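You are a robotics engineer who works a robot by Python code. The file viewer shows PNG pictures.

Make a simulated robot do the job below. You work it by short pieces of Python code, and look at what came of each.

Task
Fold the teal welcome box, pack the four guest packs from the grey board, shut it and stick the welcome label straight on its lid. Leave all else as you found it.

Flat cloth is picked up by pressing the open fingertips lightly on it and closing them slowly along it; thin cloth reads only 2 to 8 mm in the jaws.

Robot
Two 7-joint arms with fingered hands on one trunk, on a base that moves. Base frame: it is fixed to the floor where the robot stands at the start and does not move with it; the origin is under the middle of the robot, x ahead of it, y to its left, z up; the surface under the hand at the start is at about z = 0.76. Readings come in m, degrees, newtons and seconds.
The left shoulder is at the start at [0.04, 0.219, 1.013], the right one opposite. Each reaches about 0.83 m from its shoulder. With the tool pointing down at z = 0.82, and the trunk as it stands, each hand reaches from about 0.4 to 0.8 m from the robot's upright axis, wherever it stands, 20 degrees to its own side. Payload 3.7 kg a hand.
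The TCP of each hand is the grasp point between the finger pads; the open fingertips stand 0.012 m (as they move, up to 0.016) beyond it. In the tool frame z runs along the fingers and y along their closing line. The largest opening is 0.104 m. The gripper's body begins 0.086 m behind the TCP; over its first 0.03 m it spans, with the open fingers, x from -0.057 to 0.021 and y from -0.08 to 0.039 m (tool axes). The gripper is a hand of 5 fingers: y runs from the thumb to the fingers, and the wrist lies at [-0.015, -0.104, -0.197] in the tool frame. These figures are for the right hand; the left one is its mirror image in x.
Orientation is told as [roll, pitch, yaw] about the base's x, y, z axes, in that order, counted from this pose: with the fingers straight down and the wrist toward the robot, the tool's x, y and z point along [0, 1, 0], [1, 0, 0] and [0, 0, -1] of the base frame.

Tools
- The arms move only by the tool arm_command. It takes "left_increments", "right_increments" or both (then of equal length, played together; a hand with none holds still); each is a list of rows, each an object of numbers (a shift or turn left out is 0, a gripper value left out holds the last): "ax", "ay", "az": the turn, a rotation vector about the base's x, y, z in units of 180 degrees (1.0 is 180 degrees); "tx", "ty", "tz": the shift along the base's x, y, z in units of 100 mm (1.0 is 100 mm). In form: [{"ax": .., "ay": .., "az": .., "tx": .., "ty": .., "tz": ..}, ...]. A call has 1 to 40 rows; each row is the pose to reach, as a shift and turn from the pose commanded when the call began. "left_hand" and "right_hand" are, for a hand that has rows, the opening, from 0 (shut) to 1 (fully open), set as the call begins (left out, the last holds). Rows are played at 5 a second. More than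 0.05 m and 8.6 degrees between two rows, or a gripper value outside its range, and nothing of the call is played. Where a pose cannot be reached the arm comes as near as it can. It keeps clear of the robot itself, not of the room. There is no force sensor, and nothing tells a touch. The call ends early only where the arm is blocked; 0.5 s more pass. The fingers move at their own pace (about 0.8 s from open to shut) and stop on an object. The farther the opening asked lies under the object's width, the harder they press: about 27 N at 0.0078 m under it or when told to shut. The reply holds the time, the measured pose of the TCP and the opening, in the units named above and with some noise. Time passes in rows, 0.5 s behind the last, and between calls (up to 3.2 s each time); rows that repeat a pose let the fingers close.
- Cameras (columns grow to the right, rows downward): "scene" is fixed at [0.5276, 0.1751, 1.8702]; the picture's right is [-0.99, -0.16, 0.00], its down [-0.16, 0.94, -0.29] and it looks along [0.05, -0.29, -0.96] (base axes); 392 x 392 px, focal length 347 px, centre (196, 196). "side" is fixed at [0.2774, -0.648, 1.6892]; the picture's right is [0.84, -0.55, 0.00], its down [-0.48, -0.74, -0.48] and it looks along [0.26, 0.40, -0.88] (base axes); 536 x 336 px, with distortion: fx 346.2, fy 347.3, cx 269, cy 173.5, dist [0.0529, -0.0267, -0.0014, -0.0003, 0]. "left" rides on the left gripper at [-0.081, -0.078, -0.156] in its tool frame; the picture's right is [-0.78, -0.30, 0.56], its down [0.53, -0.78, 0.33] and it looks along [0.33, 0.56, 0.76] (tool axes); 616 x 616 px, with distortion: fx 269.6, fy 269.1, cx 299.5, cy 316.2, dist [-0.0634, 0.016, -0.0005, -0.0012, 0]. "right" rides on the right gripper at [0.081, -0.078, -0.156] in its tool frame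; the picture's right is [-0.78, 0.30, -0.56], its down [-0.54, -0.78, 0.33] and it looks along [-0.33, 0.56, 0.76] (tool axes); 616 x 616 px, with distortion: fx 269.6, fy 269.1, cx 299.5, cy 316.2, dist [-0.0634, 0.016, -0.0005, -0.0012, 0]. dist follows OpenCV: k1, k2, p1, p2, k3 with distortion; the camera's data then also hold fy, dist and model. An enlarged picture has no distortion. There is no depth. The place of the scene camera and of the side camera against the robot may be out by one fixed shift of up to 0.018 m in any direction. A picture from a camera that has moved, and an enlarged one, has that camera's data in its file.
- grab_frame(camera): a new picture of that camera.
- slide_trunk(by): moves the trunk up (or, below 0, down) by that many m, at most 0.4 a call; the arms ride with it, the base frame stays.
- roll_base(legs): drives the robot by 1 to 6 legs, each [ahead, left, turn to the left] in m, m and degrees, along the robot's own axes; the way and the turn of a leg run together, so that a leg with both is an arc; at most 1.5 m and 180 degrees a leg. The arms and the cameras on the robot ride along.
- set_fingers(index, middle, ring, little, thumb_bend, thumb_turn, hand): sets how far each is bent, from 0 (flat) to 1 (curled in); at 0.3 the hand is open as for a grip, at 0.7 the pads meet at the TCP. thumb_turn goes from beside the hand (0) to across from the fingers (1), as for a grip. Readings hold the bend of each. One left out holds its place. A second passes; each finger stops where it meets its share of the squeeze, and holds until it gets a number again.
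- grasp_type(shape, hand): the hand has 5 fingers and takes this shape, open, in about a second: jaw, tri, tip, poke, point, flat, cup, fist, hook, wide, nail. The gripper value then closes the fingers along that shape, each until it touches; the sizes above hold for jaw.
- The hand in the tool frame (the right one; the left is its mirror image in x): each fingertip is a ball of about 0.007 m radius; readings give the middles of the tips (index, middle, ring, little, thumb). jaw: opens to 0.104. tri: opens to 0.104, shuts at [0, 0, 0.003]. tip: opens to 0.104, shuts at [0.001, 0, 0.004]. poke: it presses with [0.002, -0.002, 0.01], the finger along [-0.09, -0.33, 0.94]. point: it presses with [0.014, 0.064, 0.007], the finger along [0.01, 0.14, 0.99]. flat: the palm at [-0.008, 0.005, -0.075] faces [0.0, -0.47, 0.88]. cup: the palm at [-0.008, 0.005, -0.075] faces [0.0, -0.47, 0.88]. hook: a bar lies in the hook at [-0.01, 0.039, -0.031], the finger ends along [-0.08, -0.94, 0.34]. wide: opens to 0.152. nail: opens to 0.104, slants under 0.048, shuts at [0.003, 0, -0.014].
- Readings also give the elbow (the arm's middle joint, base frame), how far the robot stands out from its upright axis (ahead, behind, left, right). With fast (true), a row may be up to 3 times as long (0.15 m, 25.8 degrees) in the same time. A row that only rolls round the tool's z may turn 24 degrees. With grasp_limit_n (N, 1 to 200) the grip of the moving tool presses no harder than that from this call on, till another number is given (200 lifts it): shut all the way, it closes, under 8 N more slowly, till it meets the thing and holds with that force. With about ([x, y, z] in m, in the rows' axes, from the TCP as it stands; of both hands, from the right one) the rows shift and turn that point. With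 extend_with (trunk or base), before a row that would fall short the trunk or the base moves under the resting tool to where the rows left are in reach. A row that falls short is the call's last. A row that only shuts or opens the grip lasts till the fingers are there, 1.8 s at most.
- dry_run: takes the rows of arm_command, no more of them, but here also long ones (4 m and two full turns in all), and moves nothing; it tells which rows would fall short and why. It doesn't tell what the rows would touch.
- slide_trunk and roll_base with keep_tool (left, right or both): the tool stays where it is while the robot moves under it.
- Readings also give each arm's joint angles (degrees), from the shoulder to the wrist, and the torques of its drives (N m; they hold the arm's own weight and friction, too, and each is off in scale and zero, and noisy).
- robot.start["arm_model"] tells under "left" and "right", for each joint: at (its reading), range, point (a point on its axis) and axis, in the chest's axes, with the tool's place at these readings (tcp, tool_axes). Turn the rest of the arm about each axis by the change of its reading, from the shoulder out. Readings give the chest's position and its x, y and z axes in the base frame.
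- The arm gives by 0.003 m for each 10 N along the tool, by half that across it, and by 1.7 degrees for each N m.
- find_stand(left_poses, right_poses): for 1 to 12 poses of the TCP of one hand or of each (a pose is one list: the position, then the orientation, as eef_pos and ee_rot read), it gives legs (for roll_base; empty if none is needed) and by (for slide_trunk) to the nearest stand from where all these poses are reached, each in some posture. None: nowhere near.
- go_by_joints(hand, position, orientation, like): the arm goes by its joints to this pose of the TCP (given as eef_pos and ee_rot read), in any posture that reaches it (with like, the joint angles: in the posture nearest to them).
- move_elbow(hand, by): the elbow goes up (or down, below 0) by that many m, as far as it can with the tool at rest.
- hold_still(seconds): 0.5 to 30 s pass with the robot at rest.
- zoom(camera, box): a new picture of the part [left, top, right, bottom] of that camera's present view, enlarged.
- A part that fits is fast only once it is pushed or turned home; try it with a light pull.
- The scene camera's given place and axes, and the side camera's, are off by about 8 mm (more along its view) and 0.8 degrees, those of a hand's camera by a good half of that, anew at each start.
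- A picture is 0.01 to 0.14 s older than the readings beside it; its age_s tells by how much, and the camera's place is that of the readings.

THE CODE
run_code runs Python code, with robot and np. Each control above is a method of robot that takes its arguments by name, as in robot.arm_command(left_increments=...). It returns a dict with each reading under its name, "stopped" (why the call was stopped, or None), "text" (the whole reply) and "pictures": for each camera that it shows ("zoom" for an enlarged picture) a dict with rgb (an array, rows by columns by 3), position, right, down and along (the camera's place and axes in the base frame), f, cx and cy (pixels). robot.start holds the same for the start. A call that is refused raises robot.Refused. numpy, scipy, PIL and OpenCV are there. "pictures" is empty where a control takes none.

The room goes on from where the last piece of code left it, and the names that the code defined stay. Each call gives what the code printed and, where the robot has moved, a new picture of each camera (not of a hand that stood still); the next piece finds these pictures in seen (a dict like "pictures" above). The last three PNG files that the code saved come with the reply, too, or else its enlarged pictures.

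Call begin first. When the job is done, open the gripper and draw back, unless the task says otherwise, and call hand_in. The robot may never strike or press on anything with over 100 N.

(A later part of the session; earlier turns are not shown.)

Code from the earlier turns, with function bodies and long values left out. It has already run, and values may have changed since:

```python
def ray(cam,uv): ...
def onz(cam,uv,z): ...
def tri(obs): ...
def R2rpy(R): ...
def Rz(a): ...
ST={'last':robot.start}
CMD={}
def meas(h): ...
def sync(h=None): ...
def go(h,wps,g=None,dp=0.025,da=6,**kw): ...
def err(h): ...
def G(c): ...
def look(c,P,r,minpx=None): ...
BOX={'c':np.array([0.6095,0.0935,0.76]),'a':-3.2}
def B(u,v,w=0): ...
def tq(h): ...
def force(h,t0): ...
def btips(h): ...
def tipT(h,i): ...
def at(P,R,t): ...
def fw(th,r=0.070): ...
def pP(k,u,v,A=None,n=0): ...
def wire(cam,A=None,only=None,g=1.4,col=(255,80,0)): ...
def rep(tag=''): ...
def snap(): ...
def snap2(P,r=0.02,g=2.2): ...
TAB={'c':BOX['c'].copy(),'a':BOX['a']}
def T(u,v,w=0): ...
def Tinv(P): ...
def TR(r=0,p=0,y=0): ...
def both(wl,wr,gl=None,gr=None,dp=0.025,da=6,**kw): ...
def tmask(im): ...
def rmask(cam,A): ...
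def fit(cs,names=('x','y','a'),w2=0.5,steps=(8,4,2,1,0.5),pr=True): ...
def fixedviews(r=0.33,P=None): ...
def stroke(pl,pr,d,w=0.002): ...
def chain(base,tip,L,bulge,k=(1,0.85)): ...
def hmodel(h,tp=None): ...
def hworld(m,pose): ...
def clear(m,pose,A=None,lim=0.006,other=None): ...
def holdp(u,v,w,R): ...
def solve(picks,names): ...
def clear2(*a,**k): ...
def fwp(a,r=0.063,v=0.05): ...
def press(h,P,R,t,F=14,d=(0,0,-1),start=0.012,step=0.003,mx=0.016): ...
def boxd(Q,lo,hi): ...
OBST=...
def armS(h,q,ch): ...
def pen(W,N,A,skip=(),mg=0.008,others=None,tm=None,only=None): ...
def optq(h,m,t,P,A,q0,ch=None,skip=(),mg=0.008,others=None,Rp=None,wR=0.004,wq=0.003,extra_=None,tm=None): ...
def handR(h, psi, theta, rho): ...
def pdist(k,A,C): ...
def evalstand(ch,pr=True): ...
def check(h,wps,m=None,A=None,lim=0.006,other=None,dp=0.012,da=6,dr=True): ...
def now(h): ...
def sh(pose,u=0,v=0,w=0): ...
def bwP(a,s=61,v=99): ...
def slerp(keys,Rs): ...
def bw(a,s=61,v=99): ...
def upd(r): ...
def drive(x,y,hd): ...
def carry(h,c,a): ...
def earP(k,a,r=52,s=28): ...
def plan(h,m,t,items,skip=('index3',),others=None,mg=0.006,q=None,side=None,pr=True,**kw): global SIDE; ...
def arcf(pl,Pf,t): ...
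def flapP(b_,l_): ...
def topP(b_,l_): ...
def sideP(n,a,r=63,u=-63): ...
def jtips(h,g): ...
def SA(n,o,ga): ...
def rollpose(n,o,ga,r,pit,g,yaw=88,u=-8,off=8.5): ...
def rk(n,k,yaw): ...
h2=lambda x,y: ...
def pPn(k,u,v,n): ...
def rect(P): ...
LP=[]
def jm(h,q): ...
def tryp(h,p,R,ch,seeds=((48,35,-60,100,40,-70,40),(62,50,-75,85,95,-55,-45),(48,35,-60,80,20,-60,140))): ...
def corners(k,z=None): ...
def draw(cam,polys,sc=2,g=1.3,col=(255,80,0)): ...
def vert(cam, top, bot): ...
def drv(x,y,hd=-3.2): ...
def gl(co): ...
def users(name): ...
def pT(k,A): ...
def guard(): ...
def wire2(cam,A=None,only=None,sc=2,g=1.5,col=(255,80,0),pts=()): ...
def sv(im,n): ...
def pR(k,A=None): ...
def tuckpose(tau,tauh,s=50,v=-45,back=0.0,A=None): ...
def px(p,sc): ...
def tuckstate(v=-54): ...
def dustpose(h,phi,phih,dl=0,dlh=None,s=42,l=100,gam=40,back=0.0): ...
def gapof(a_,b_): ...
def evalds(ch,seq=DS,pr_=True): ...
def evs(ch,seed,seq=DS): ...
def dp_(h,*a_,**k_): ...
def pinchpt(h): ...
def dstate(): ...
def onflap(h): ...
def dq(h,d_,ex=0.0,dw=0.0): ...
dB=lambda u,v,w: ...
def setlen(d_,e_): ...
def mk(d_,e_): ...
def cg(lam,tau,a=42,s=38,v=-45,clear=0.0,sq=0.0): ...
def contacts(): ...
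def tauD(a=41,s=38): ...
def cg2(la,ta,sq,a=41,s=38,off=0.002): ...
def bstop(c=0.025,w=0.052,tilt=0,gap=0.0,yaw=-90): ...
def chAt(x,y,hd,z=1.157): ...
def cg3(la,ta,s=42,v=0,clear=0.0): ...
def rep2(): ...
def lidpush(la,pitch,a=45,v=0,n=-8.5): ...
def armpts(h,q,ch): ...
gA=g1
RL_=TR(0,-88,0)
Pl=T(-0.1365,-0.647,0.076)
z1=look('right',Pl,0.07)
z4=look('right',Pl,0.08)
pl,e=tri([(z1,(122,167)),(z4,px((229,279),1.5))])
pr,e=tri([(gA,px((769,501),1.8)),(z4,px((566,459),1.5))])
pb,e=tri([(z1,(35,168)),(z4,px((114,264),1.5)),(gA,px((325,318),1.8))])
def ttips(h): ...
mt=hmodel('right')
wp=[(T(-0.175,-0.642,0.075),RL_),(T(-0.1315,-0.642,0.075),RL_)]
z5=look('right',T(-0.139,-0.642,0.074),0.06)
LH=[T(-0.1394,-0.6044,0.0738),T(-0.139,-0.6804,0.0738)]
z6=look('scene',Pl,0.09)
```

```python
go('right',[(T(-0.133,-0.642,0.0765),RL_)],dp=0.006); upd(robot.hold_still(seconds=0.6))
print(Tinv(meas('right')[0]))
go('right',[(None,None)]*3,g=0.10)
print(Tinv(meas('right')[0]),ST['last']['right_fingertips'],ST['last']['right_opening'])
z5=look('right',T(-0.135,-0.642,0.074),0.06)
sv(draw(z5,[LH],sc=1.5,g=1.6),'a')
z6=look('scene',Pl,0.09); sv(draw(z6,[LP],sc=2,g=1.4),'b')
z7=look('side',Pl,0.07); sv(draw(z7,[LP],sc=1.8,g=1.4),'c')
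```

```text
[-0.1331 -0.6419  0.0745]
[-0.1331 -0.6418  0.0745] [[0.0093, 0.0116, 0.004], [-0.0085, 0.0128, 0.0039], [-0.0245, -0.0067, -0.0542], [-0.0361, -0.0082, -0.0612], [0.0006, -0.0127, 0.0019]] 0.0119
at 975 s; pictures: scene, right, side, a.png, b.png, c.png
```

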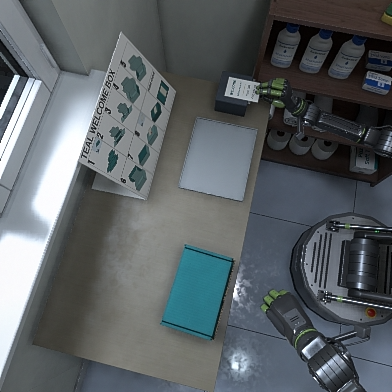

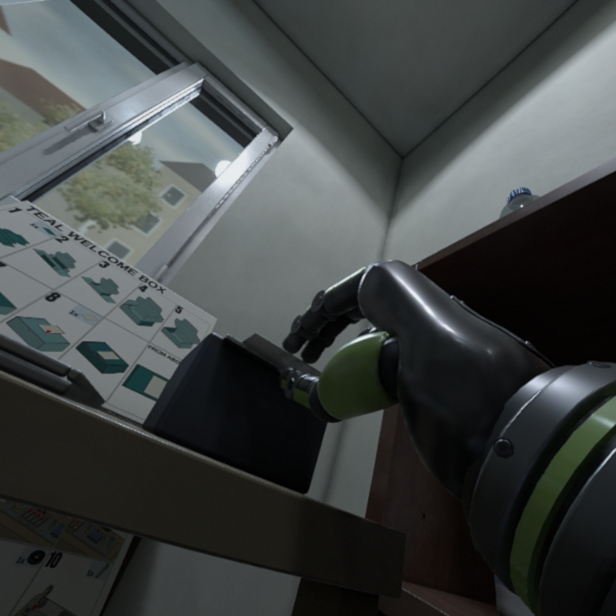

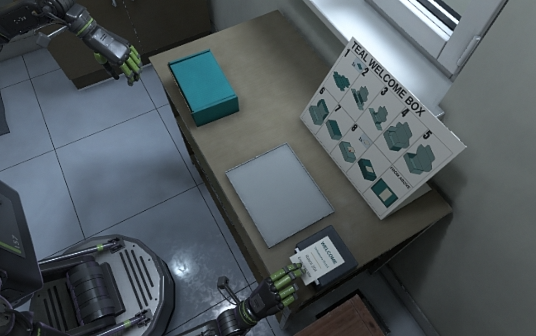

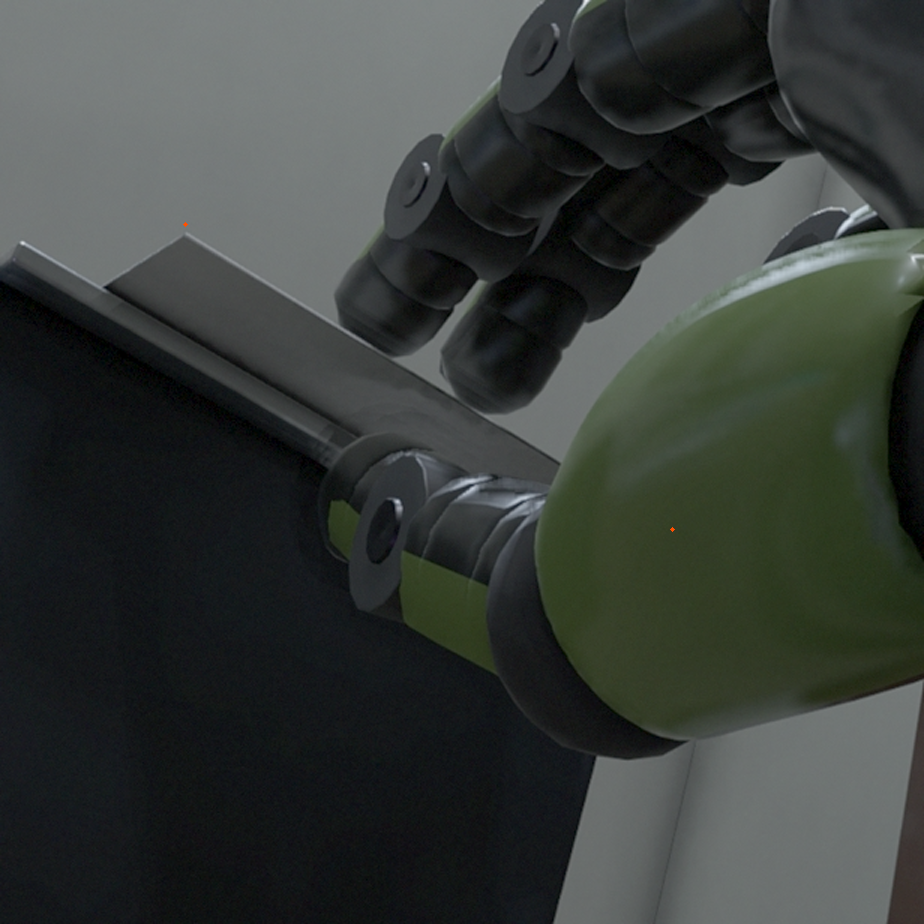

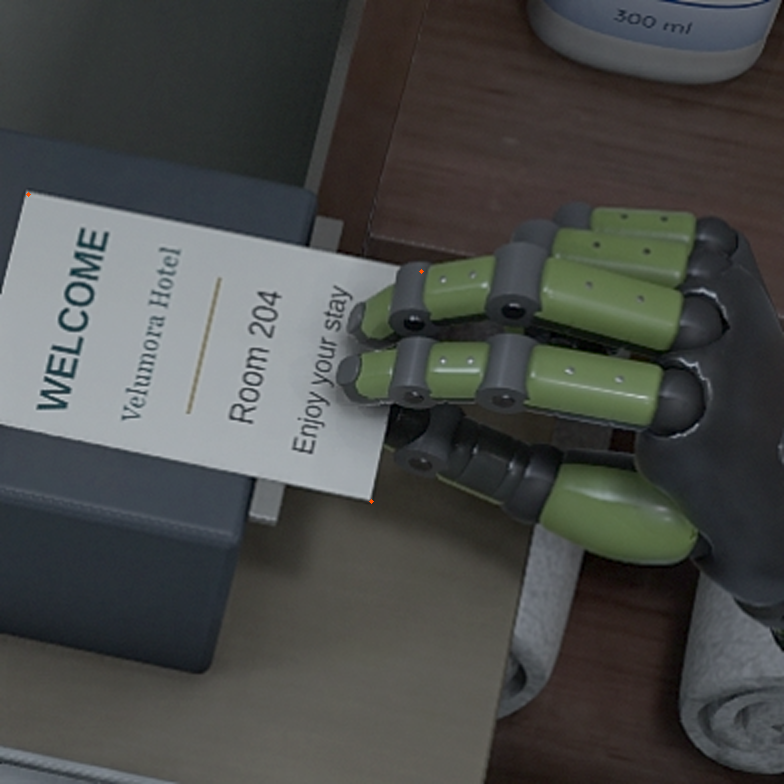

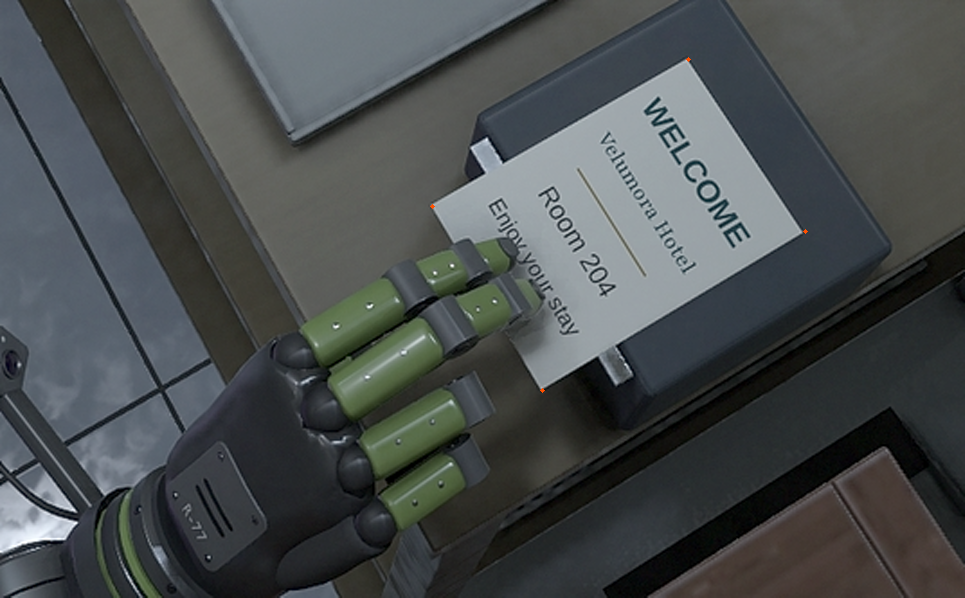

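```python
go('right',[(T(-0.1322,-0.642,0.0758),RL_)],dp=0.006)
upd(robot.hold_still(seconds=0.5)); t0=tq('right')
go('right',[(None,None)]*5,g=0.0,grasp_limit_n=20)
print(Tinv(meas('right')[0]),ST['last']['right_fingertips'],ST['last']['right_opening'],ST['last']['right_bend'],force('right',t0).round(1))
z5=look('right',T(-0.135,-0.642,0.074),0.06)
sv(draw(z5,[LH],sc=1.5,g=1.6),'a')
z6=look('scene',Pl,0.09); sv(draw(z6,[LP],sc=2,g=1.4),'b')
z7=look('side',Pl,0.07); sv(draw(z7,[LP],sc=1.8,g=1.4),'c')
```

```text
[-0.1289 -0.6419  0.075 ] [[0.0089, 0.0056, 0.003], [-0.0064, 0.0051, 0.0031], [-0.0253, -0.0073, -0.0629], [-0.0364, -0.007, -0.0682], [0.0007, -0.0055, 0.002]] 0.0 [0.71, 0.71, 1.0, 1.0, 0.7, 1.0] [ 1.1 -1.   1.8]
at 978 s; pictures: scene, right, side, a.png, b.png, c.png
```

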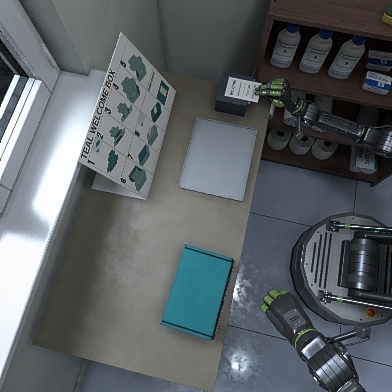

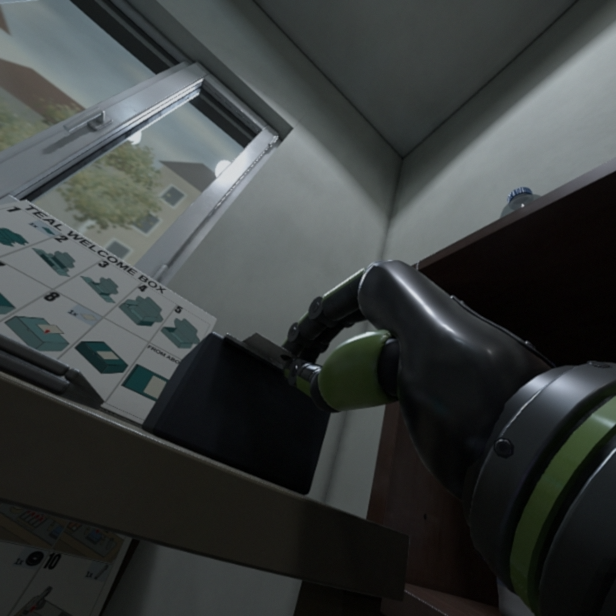

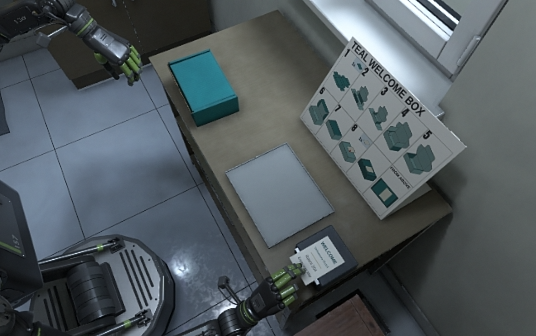

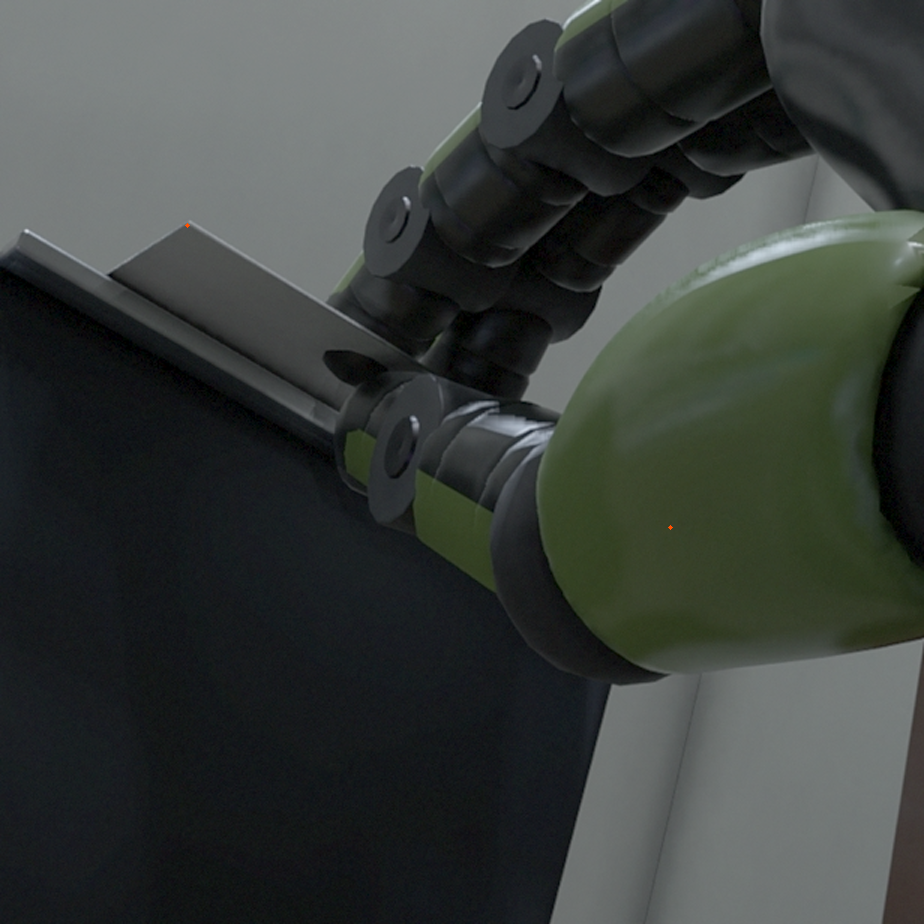

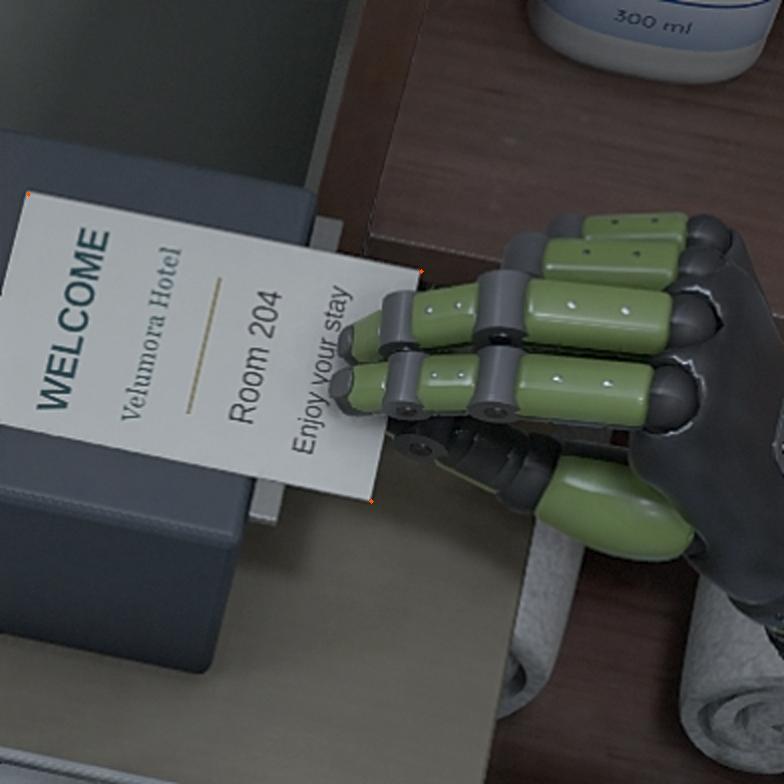

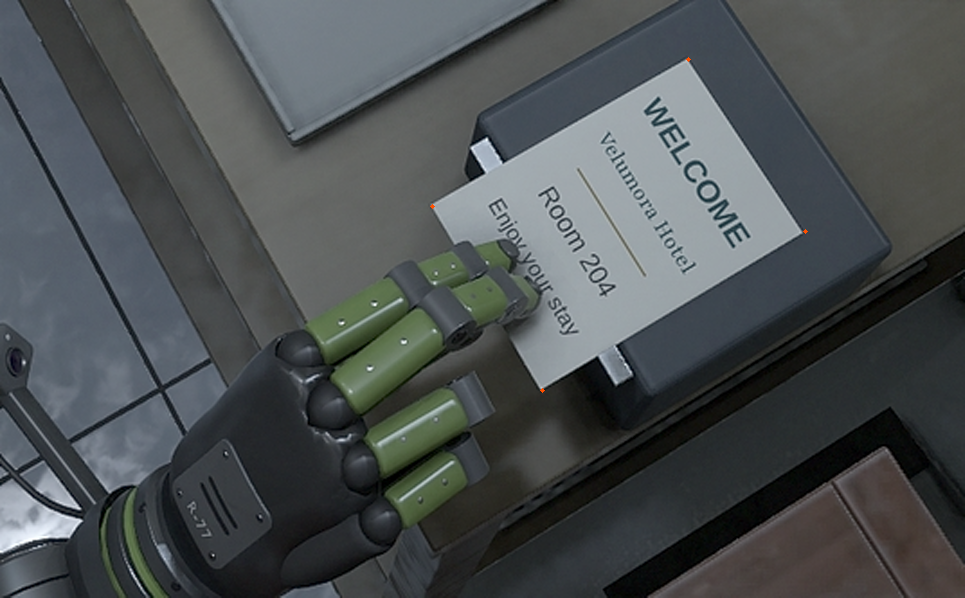

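```python
GRAB=(meas('right'),CMD['right'])
t0=tq('right')
for k in (1,2):
    go('right',[(T(-0.1322-0.001*k,-0.642,0.0758+0.004*k),RL_)],dp=0.002)
    print(Tinv(meas('right')[0]),force('right',t0).round(1),ST['last']['right_opening'])
z5=look('right',T(-0.135,-0.642,0.074),0.06)
sv(draw(z5,[LH],sc=1.5,g=1.6),'a')
z6=look('scene',T(-0.09,-0.647,0.076),0.11); sv(draw(z6,[LP],sc=2,g=1.4),'b')
z7=look('side',Pl,0.07); sv(draw(z7,[LP],sc=1.8,g=1.4),'c')
```

```text
[-0.1324 -0.6411  0.0792] [-0.1  1.5 -1.6] 0.0
[-0.1329 -0.6419  0.0818] [-0.4  1.6 -1.7] 0.0
at 979 s; pictures: scene, right, side, a.png, b.png, c.png
```

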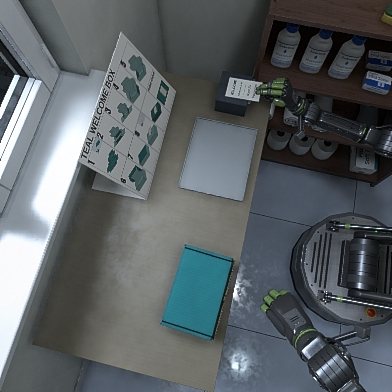

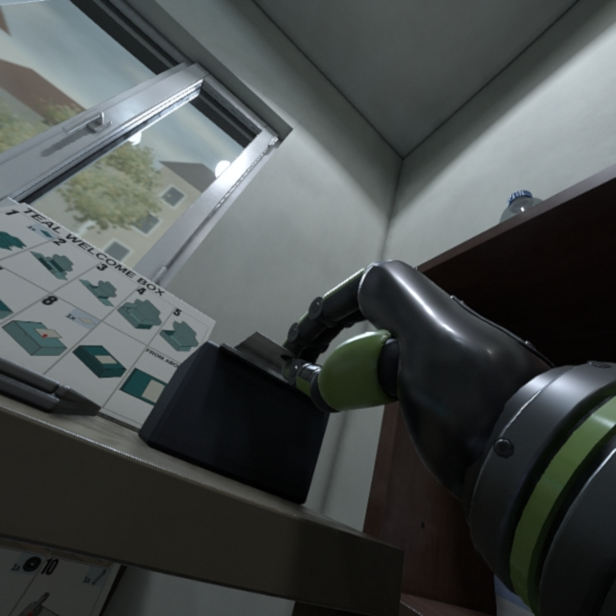

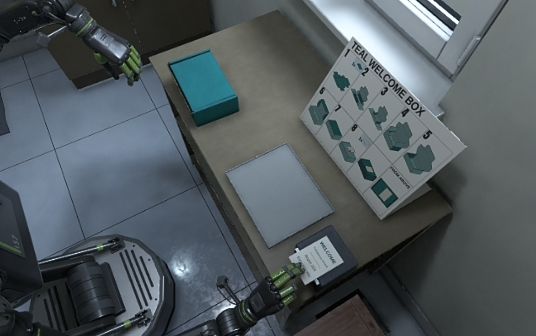

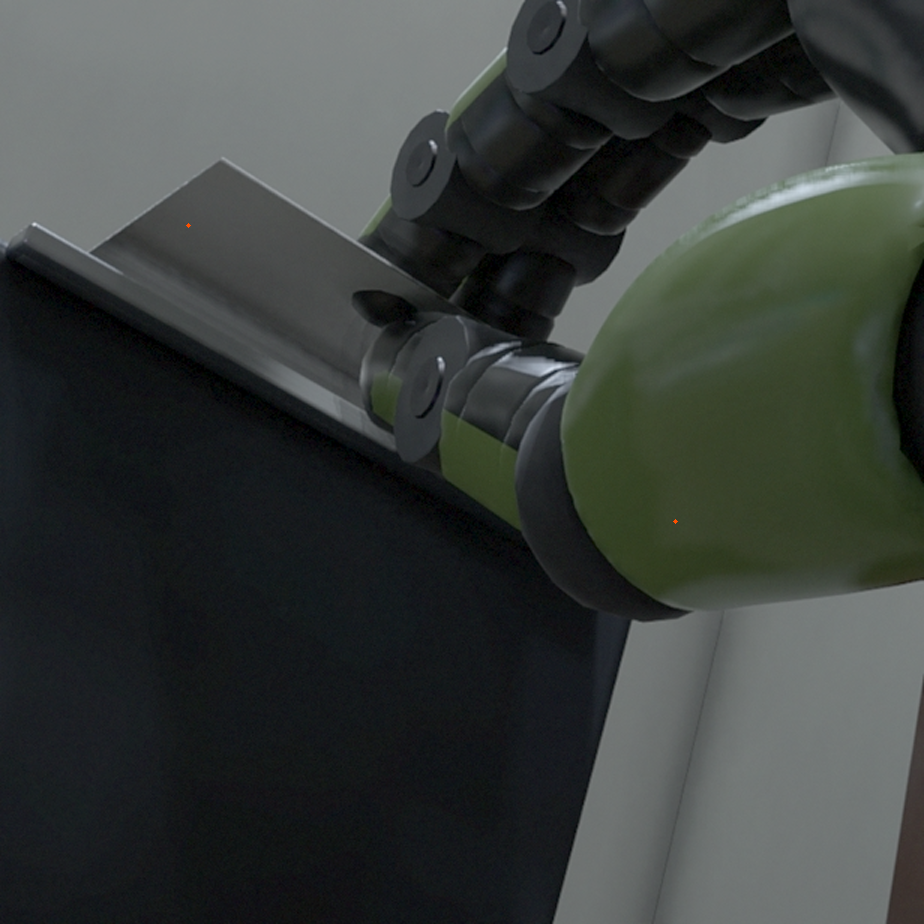

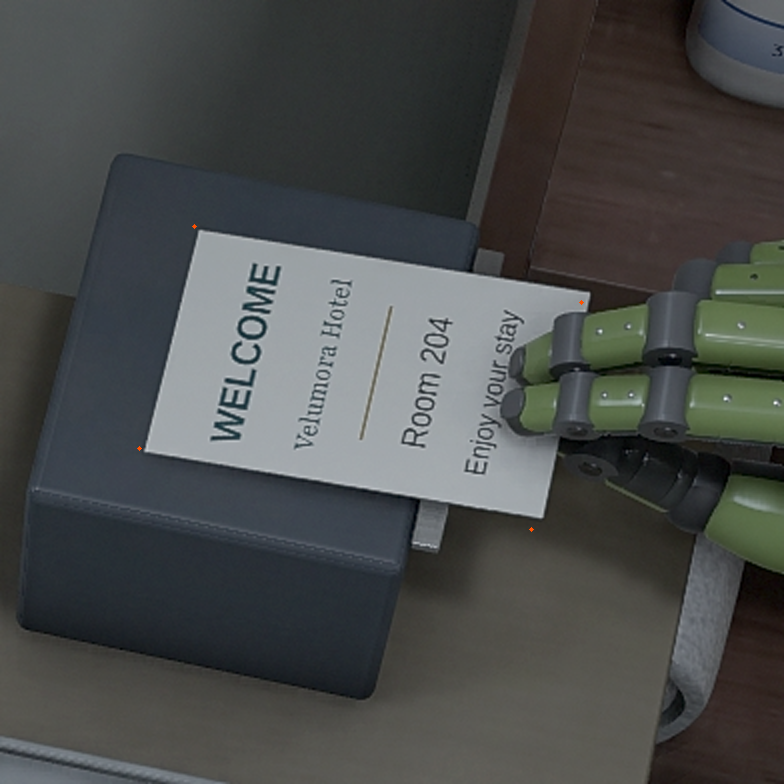

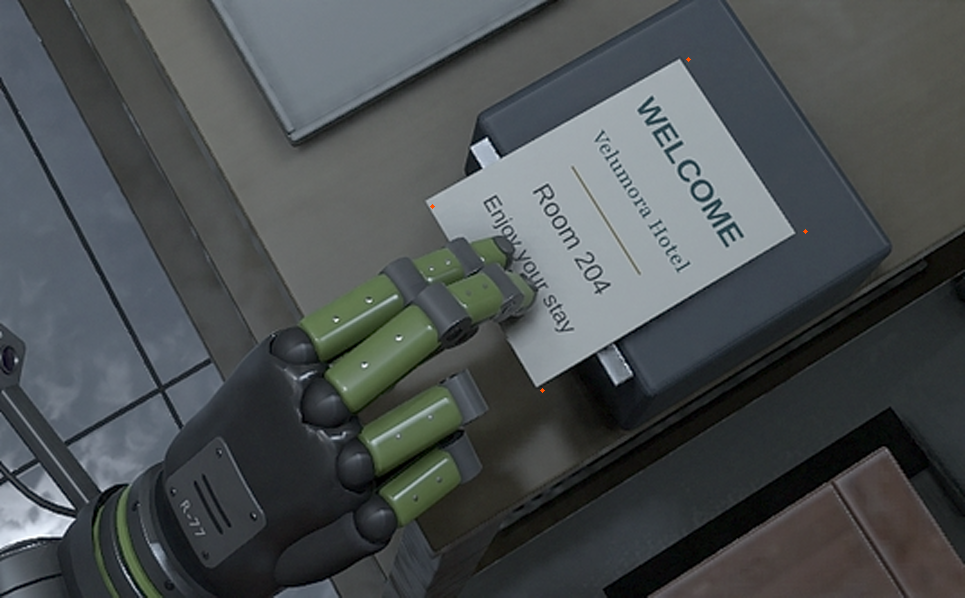

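```python
go('right',[(T(-0.136,-0.642,0.10),RL_),(T(-0.14,-0.640,0.13),RL_)],dp=0.004); upd(robot.hold_still(seconds=0.6))
print(Tinv(meas('right')[0]),force('right',t0).round(1),ST['last']['right_opening'],ST['last']['right_fingertips'])
Pc=T(-0.09,-0.642,0.12)
z5=look('right',Pc,0.09); sv(draw(z5,[],sc=1.5,g=1.6),'a')
z6=look('scene',Pc,0.11); sv(draw(z6,[LP],sc=2,g=1.4),'b')
z7=look('side',Pc,0.08); sv(draw(z7,[LP],sc=1.8,g=1.4),'c')
```

```text
[-0.1392 -0.6384  0.1267] [-1.   1.9 -1.6] 0.0 [[0.0082, 0.0062, 0.0031], [-0.0061, 0.0034, 0.0039], [-0.0253, -0.0055, -0.0653], [-0.0368, -0.006, -0.0714], [0.0022, -0.0051, 0.0015]]
at 983 s; pictures: scene, right, side, a.png, b.png, c.png
```

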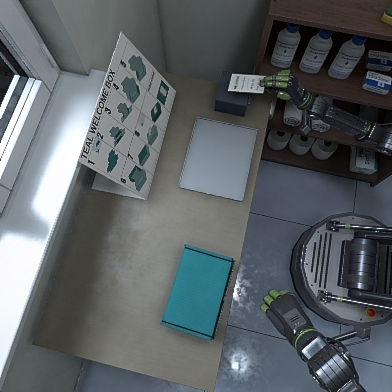

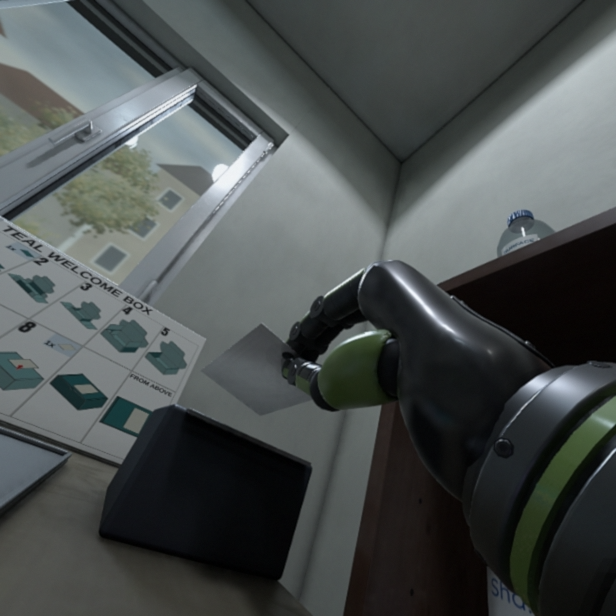

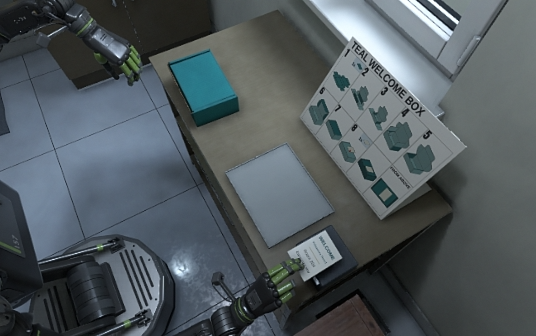

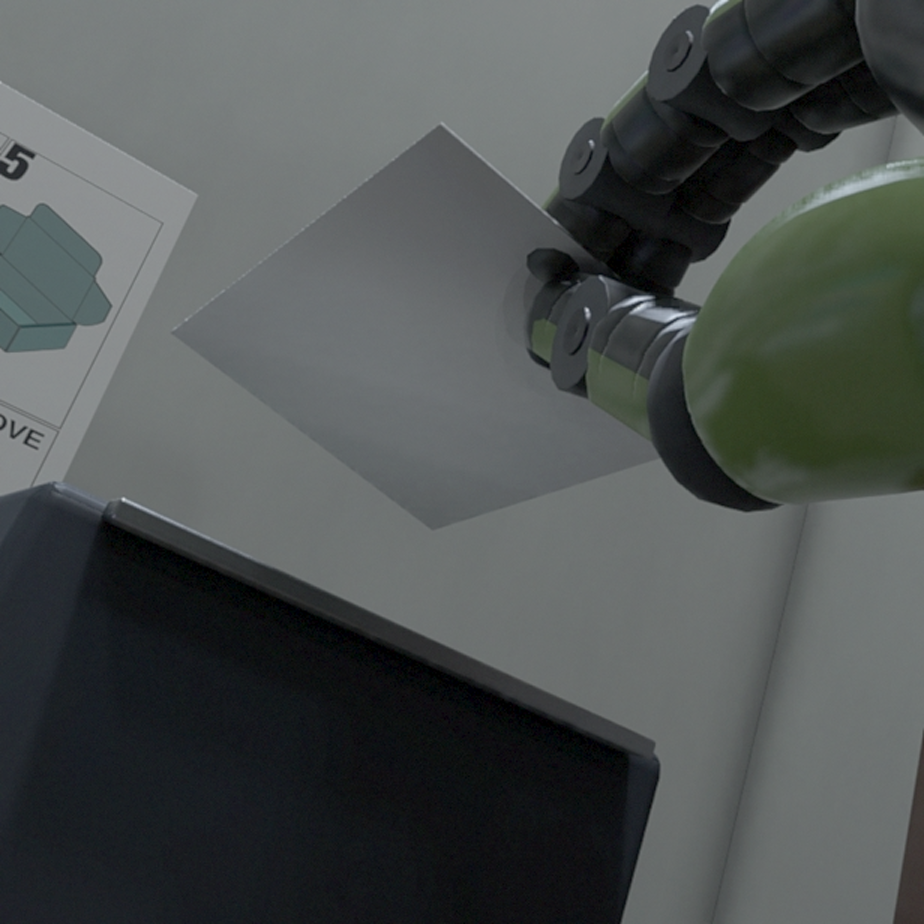

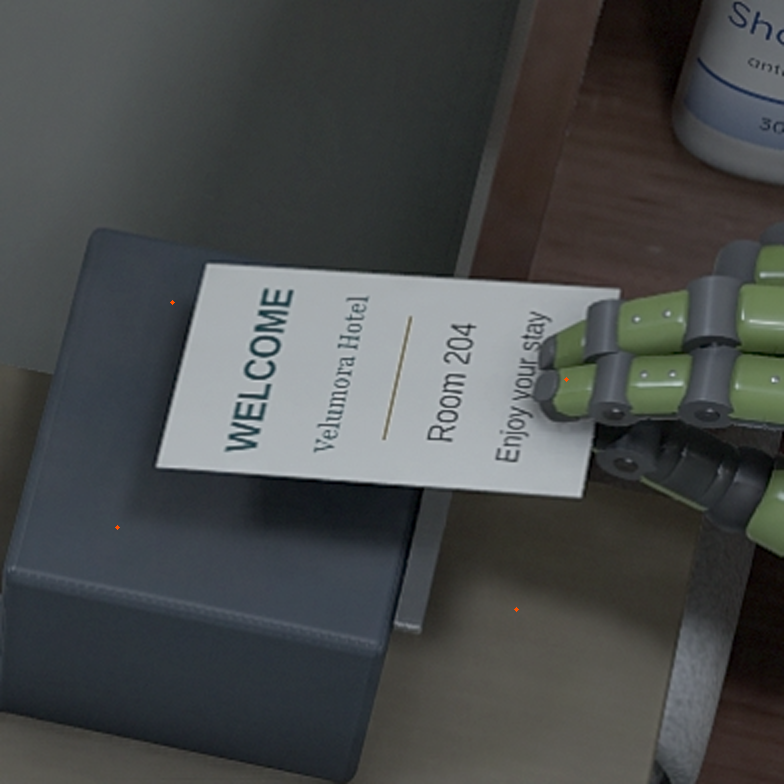

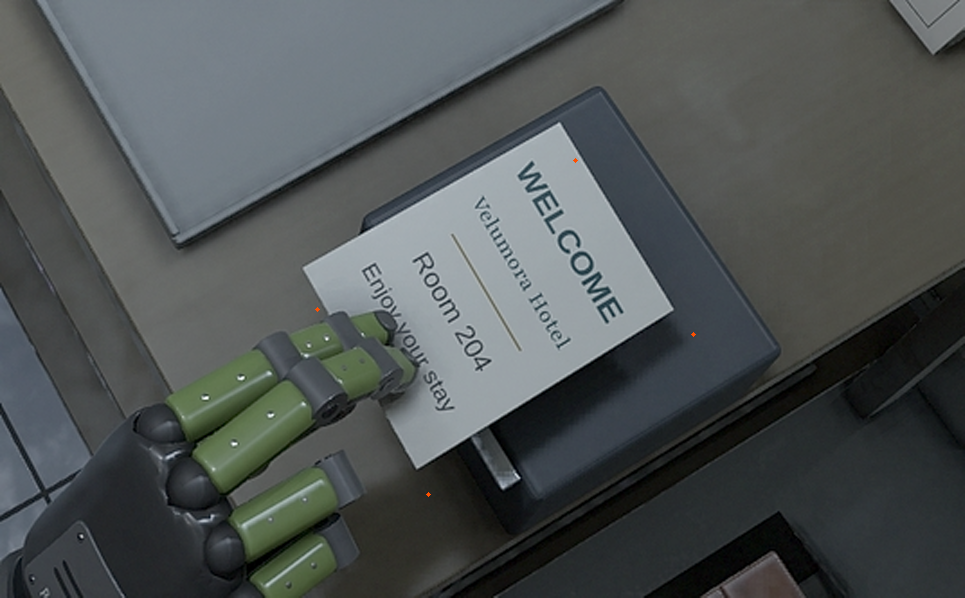

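```python
from scipy.optimize import least_squares
from scipy.spatial.transform import Rotation as Rot
LL,LW=0.1143,0.0762
LC={'NL':np.array([-LL/2,LW/2,0]),'NR':np.array([-LL/2,-LW/2,0]),'FL':np.array([LL/2,LW/2,0]),'FR':np.array([LL/2,-LW/2,0])}
def labfit(obs,edges=(),x0=None):
    # world pose of label (c,R): x toward far end, y left, z up
    def res(x):
        c=x[:3];R=Rot.from_rotvec(x[3:]).as_matrix(); r=[]
        for cam,k,uv in obs:
            P=c+R@LC[k]; d=ray(cam,uv); v=P-cam['position']; r+=list(np.cross(v,d)*1000)
        for cam,k1,k2,uv in edges:
            P=c+R@LC[k1];Q=c+R@LC[k2]; d=ray(cam,uv); n=np.cross(Q-P,d); n/=np.linalg.norm(n); r.append(1000*n@(P-cam['position']))
        return r
    s=least_squares(res,x0 if x0 is not None else np.r_[meas('right')[0]+meas('right')[1]@[0,0,0.047],0,0.1,0])
    return s.x[:3],Rot.from_rotvec(s.x[3:]).as_matrix(),np.round(np.abs(s.fun).max(),2)
def rep(c,R,pose=None):
    p,Rh=pose or meas('right')
    print('world T',Tinv(c).round(4),'rpy(T)',Rot.from_matrix(Rz(TAB['a']).T@R).as_euler('xyz',degrees=True).round(1))
    ch_=Rh.T@(c-p); Rl=Rh.T@R
    A0=np.array([[0,1,0],[0,0,1],[1,0,0.]])
    print(' in tool c',ch_.round(4),'rpy',Rot.from_matrix(A0.T@Rl).as_euler('xyz',degrees=True).round(1), 'TCP in label',(R.T@(p-c)).round(4))
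    return ch_,Rl
c1,R1,e=labfit([(z5,'NL',px((442,123),1.5)),(z5,'FL',px((172,332),1.5)),(z5,'FR',px((433,529),1.5))],[(z5,'FR','NR',px((655,461),1.5))]); print(e); rep(c1,R1)
c2,R2,e=labfit([(z6,'FR',px((205,264),2)),(z6,'FL',px((157,467),2)),(z6,'NL',px((582,497),2)),(z6,'NR',px((620,290),2)),(z7,'FL',px((559,123),1.8)),(z7,'FR',px((673,311),1.8)),(z7,'NR',px((418,469),1.8)),(z7,'NL',px((303,268),1.8))]); print(e); rep(c2,R2)
ga=G('right'); upd(robot.hold_still(seconds=4)); gb=G('right')
z8=look('right',Pc,0.09); sv(draw(z8,[[c1+R1@v for v in LC.values()]],sc=1.5,g=1.6),'a')
print(ST['last']['right_fingertips'])
```

```text
0.14
world T [-0.0898 -0.6393  0.1185] rpy(T) [9.5 9.3 1.7]
 in tool c [-0.0008 -0.0066  0.0496] rpy [9.1 7.4 1.9] TCP in label [-0.05    0.0024 -0.0003]
0.99
world T [-0.0877 -0.6426  0.1228] rpy(T) [9.  9.5 1.8]
 in tool c [-0.004  -0.0021  0.0516] rpy [8.7 7.7 2. ] TCP in label [-0.0513  0.005  -0.0056]
[[0.0094, 0.0059, 0.0042], [-0.0067, 0.0034, 0.0039], [-0.0253, -0.0055, -0.0653], [-0.0368, -0.006, -0.0714], [0.0021, -0.0042, 0.0019]]
at 987 s; pictures: scene, side, a.png
```

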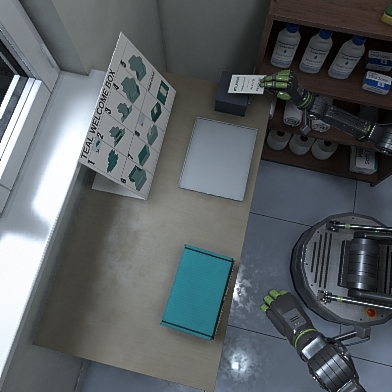

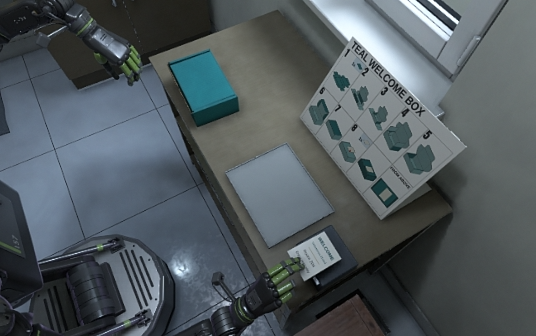

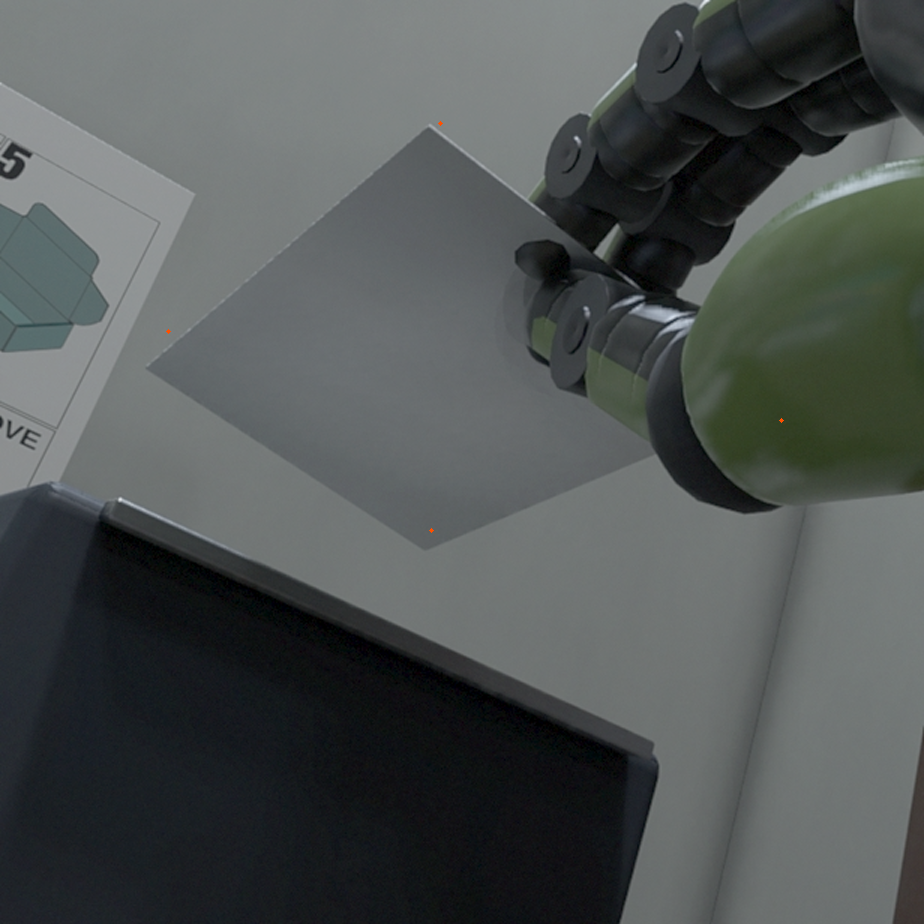

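```python
c1,R1,e=labfit([(z8,'NL',px((431,125),1.5)),(z8,'FL',px((146,368),1.5)),(z8,'FR',px((426,549),1.5))],[(z8,'FR','NR',px((654,453),1.5))]); print(e); rep(c1,R1)
z9=look('right',Pc,0.09); a=draw(z9,[[c1+R1@v for v in LC.values()]],sc=1.5,g=1.6); sv(a,'a')
upd(robot.hold_still(seconds=2.0))
z10=look('right',Pc,0.09); sv(draw(z10,[[c1+R1@v for v in LC.values()]],sc=1.5,g=1.6),'b')
print(ST['last']['right_fingertips'],ST['last']['right_bend'])
```

```text
0.05
world T [-0.09   -0.639   0.1159] rpy(T) [ 5.9 13.6  1.5]
 in tool c [-0.0006 -0.0091  0.0496] rpy [ 5.6 11.6  1.6] TCP in label [-0.0504  0.0018 -0.0013]
[[0.0088, 0.0057, 0.004], [-0.0063, 0.004, 0.0032], [-0.0253, -0.0055, -0.0653], [-0.0368, -0.006, -0.0714], [0.0007, -0.0048, 0.0023]] [0.7, 0.71, 1.0, 1.0, 0.71, 1.0]
at 989 s; pictures: scene, side, a.png, b.png
```

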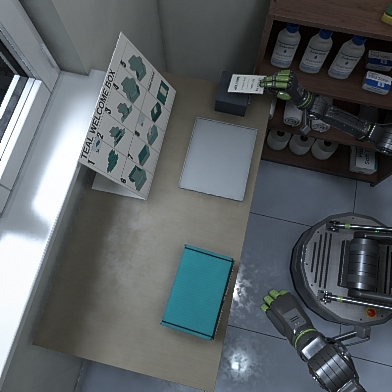

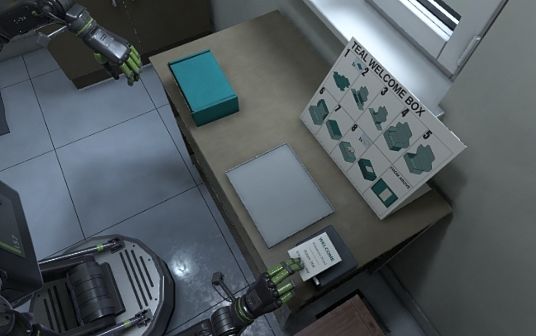

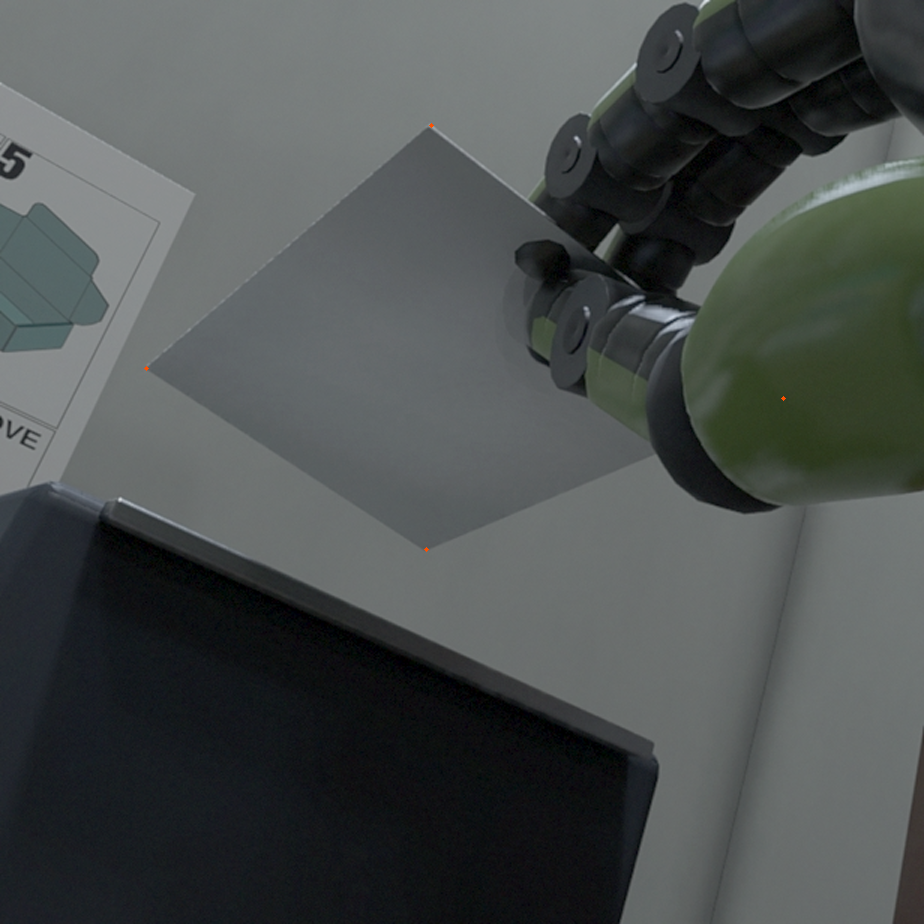

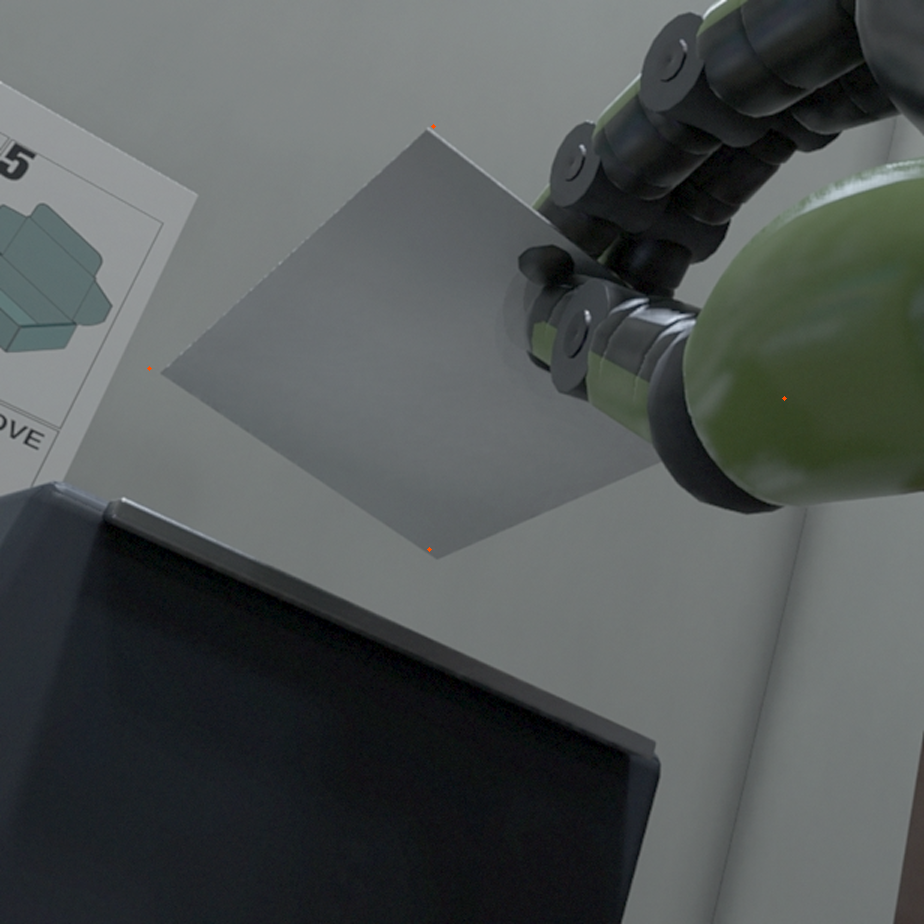

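```python
c1,R1,e=labfit([(z10,'NL',px((429,128),1.5)),(z10,'FL',px((161,373),1.5)),(z10,'FR',px((437,558),1.5))],[(z10,'FR','NR',px((657,463),1.5))]); print(e); LH_=rep(c1,R1)
print(BOX, ST['last']['robot x, y, heading'], ST['last']['chest position'], ST['last']['trunk travel left (down, up)'])
print(meas('left')[0],R2rpy(meas('left')[1]),ST['last']['left_joint angles'],ST['last']['left_elbow'])
print(meas('right')[0],R2rpy(meas('right')[1]),ST['last']['right_joint angles'],ST['last']['right_elbow'])
print(OBST)
print(B(0,-0.019,0.074),B(-0.05,-0.019,0.1))
```

```text
0.11
world T [-0.0897 -0.6403  0.1153] rpy(T) [ 7.3 13.3  0. ]
 in tool c [-0.0017 -0.0097  0.0498] rpy [ 7.  11.3  0.2] TCP in label [-0.0508  0.0018 -0.0005]
{'c': array([0.5332, 0.1353, 0.76  ]), 'a': np.float64(-5.803404367746378)} [-0.1583, -0.1091, -3.0] [-0.1604, -0.1075, 1.0127] [-0.25, 0.221]
[0.3143 0.1462 0.9522] [  0.1   0.  -53.1] [93.5, 67.8, -68.6, 101.5, -74.4, 77.9, 166.2] [0.0349, 0.3885, 1.0294]
[ 0.4339 -0.5358  0.8867] [  7.5 -88.  -10.9] [14.4, 27.8, 4.7, 85.1, 13.6, 23.5, 15.3] [-0.053, -0.4831, 0.7487]
{'table': ([-0.186, -0.75, -0.06], [0.361, 0.296, 0.0]), 'wall': ([0.365, -1, -1], [1, 2, 2]), 'sill': ([0.27, -0.8, 0.13], [0.4, 0.56, 0.27]), 'card': ([0.13, -0.68, 0], [0.36, -0.195, 0.34]), 'cab': ([-0.8, 0.9, -1], [0.4, 1.5, 0.15]), 'disp': ([-0.137, -0.71, 0], [0.008, -0.586, 0.08]), 'shelf': ([-1.0, -1.2, -0.76], [-0.05, -0.745, 0.4])}
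[0.5313 0.1164 0.834 ] [0.4816 0.1215 0.86  ]
at 989 s; pictures: none, as the robot has not moved
```

```python
go('right',[(None,None)]*3,grasp_limit_n=8)
print(ST['last']['right_fingertips'],ST['last']['right_bend'],ST['last']['right_opening'])
z9=look('right',Pc,0.09); sv(draw(z9,[[c1+R1@v for v in LC.values()]],sc=1.5,g=1.6),'a')
upd(robot.hold_still(seconds=3.0))
z10=look('right',Pc,0.09); sv(draw(z10,[[c1+R1@v for v in LC.values()]],sc=1.5,g=1.6),'b')
print(ST['last']['right_fingertips'],ST['last']['right_bend'])
```

```text
[[0.0084, 0.0058, 0.0042], [-0.0096, 0.0047, 0.0046], [-0.0253, -0.0055, -0.0653], [-0.0368, -0.006, -0.0714], [-0.0004, -0.0047, 0.0018]] [0.7, 0.7, 1.0, 1.0, 0.71, 1.0] 0.0
[[0.0086, 0.0051, 0.0024], [-0.0096, 0.0047, 0.0046], [-0.0253, -0.0055, -0.0653], [-0.0368, -0.006, -0.0714], [-0.0004, -0.0047, 0.0018]] [0.7, 0.7, 1.0, 1.0, 0.71, 1.0]
at 993 s; pictures: scene, side, a.png, b.png
```

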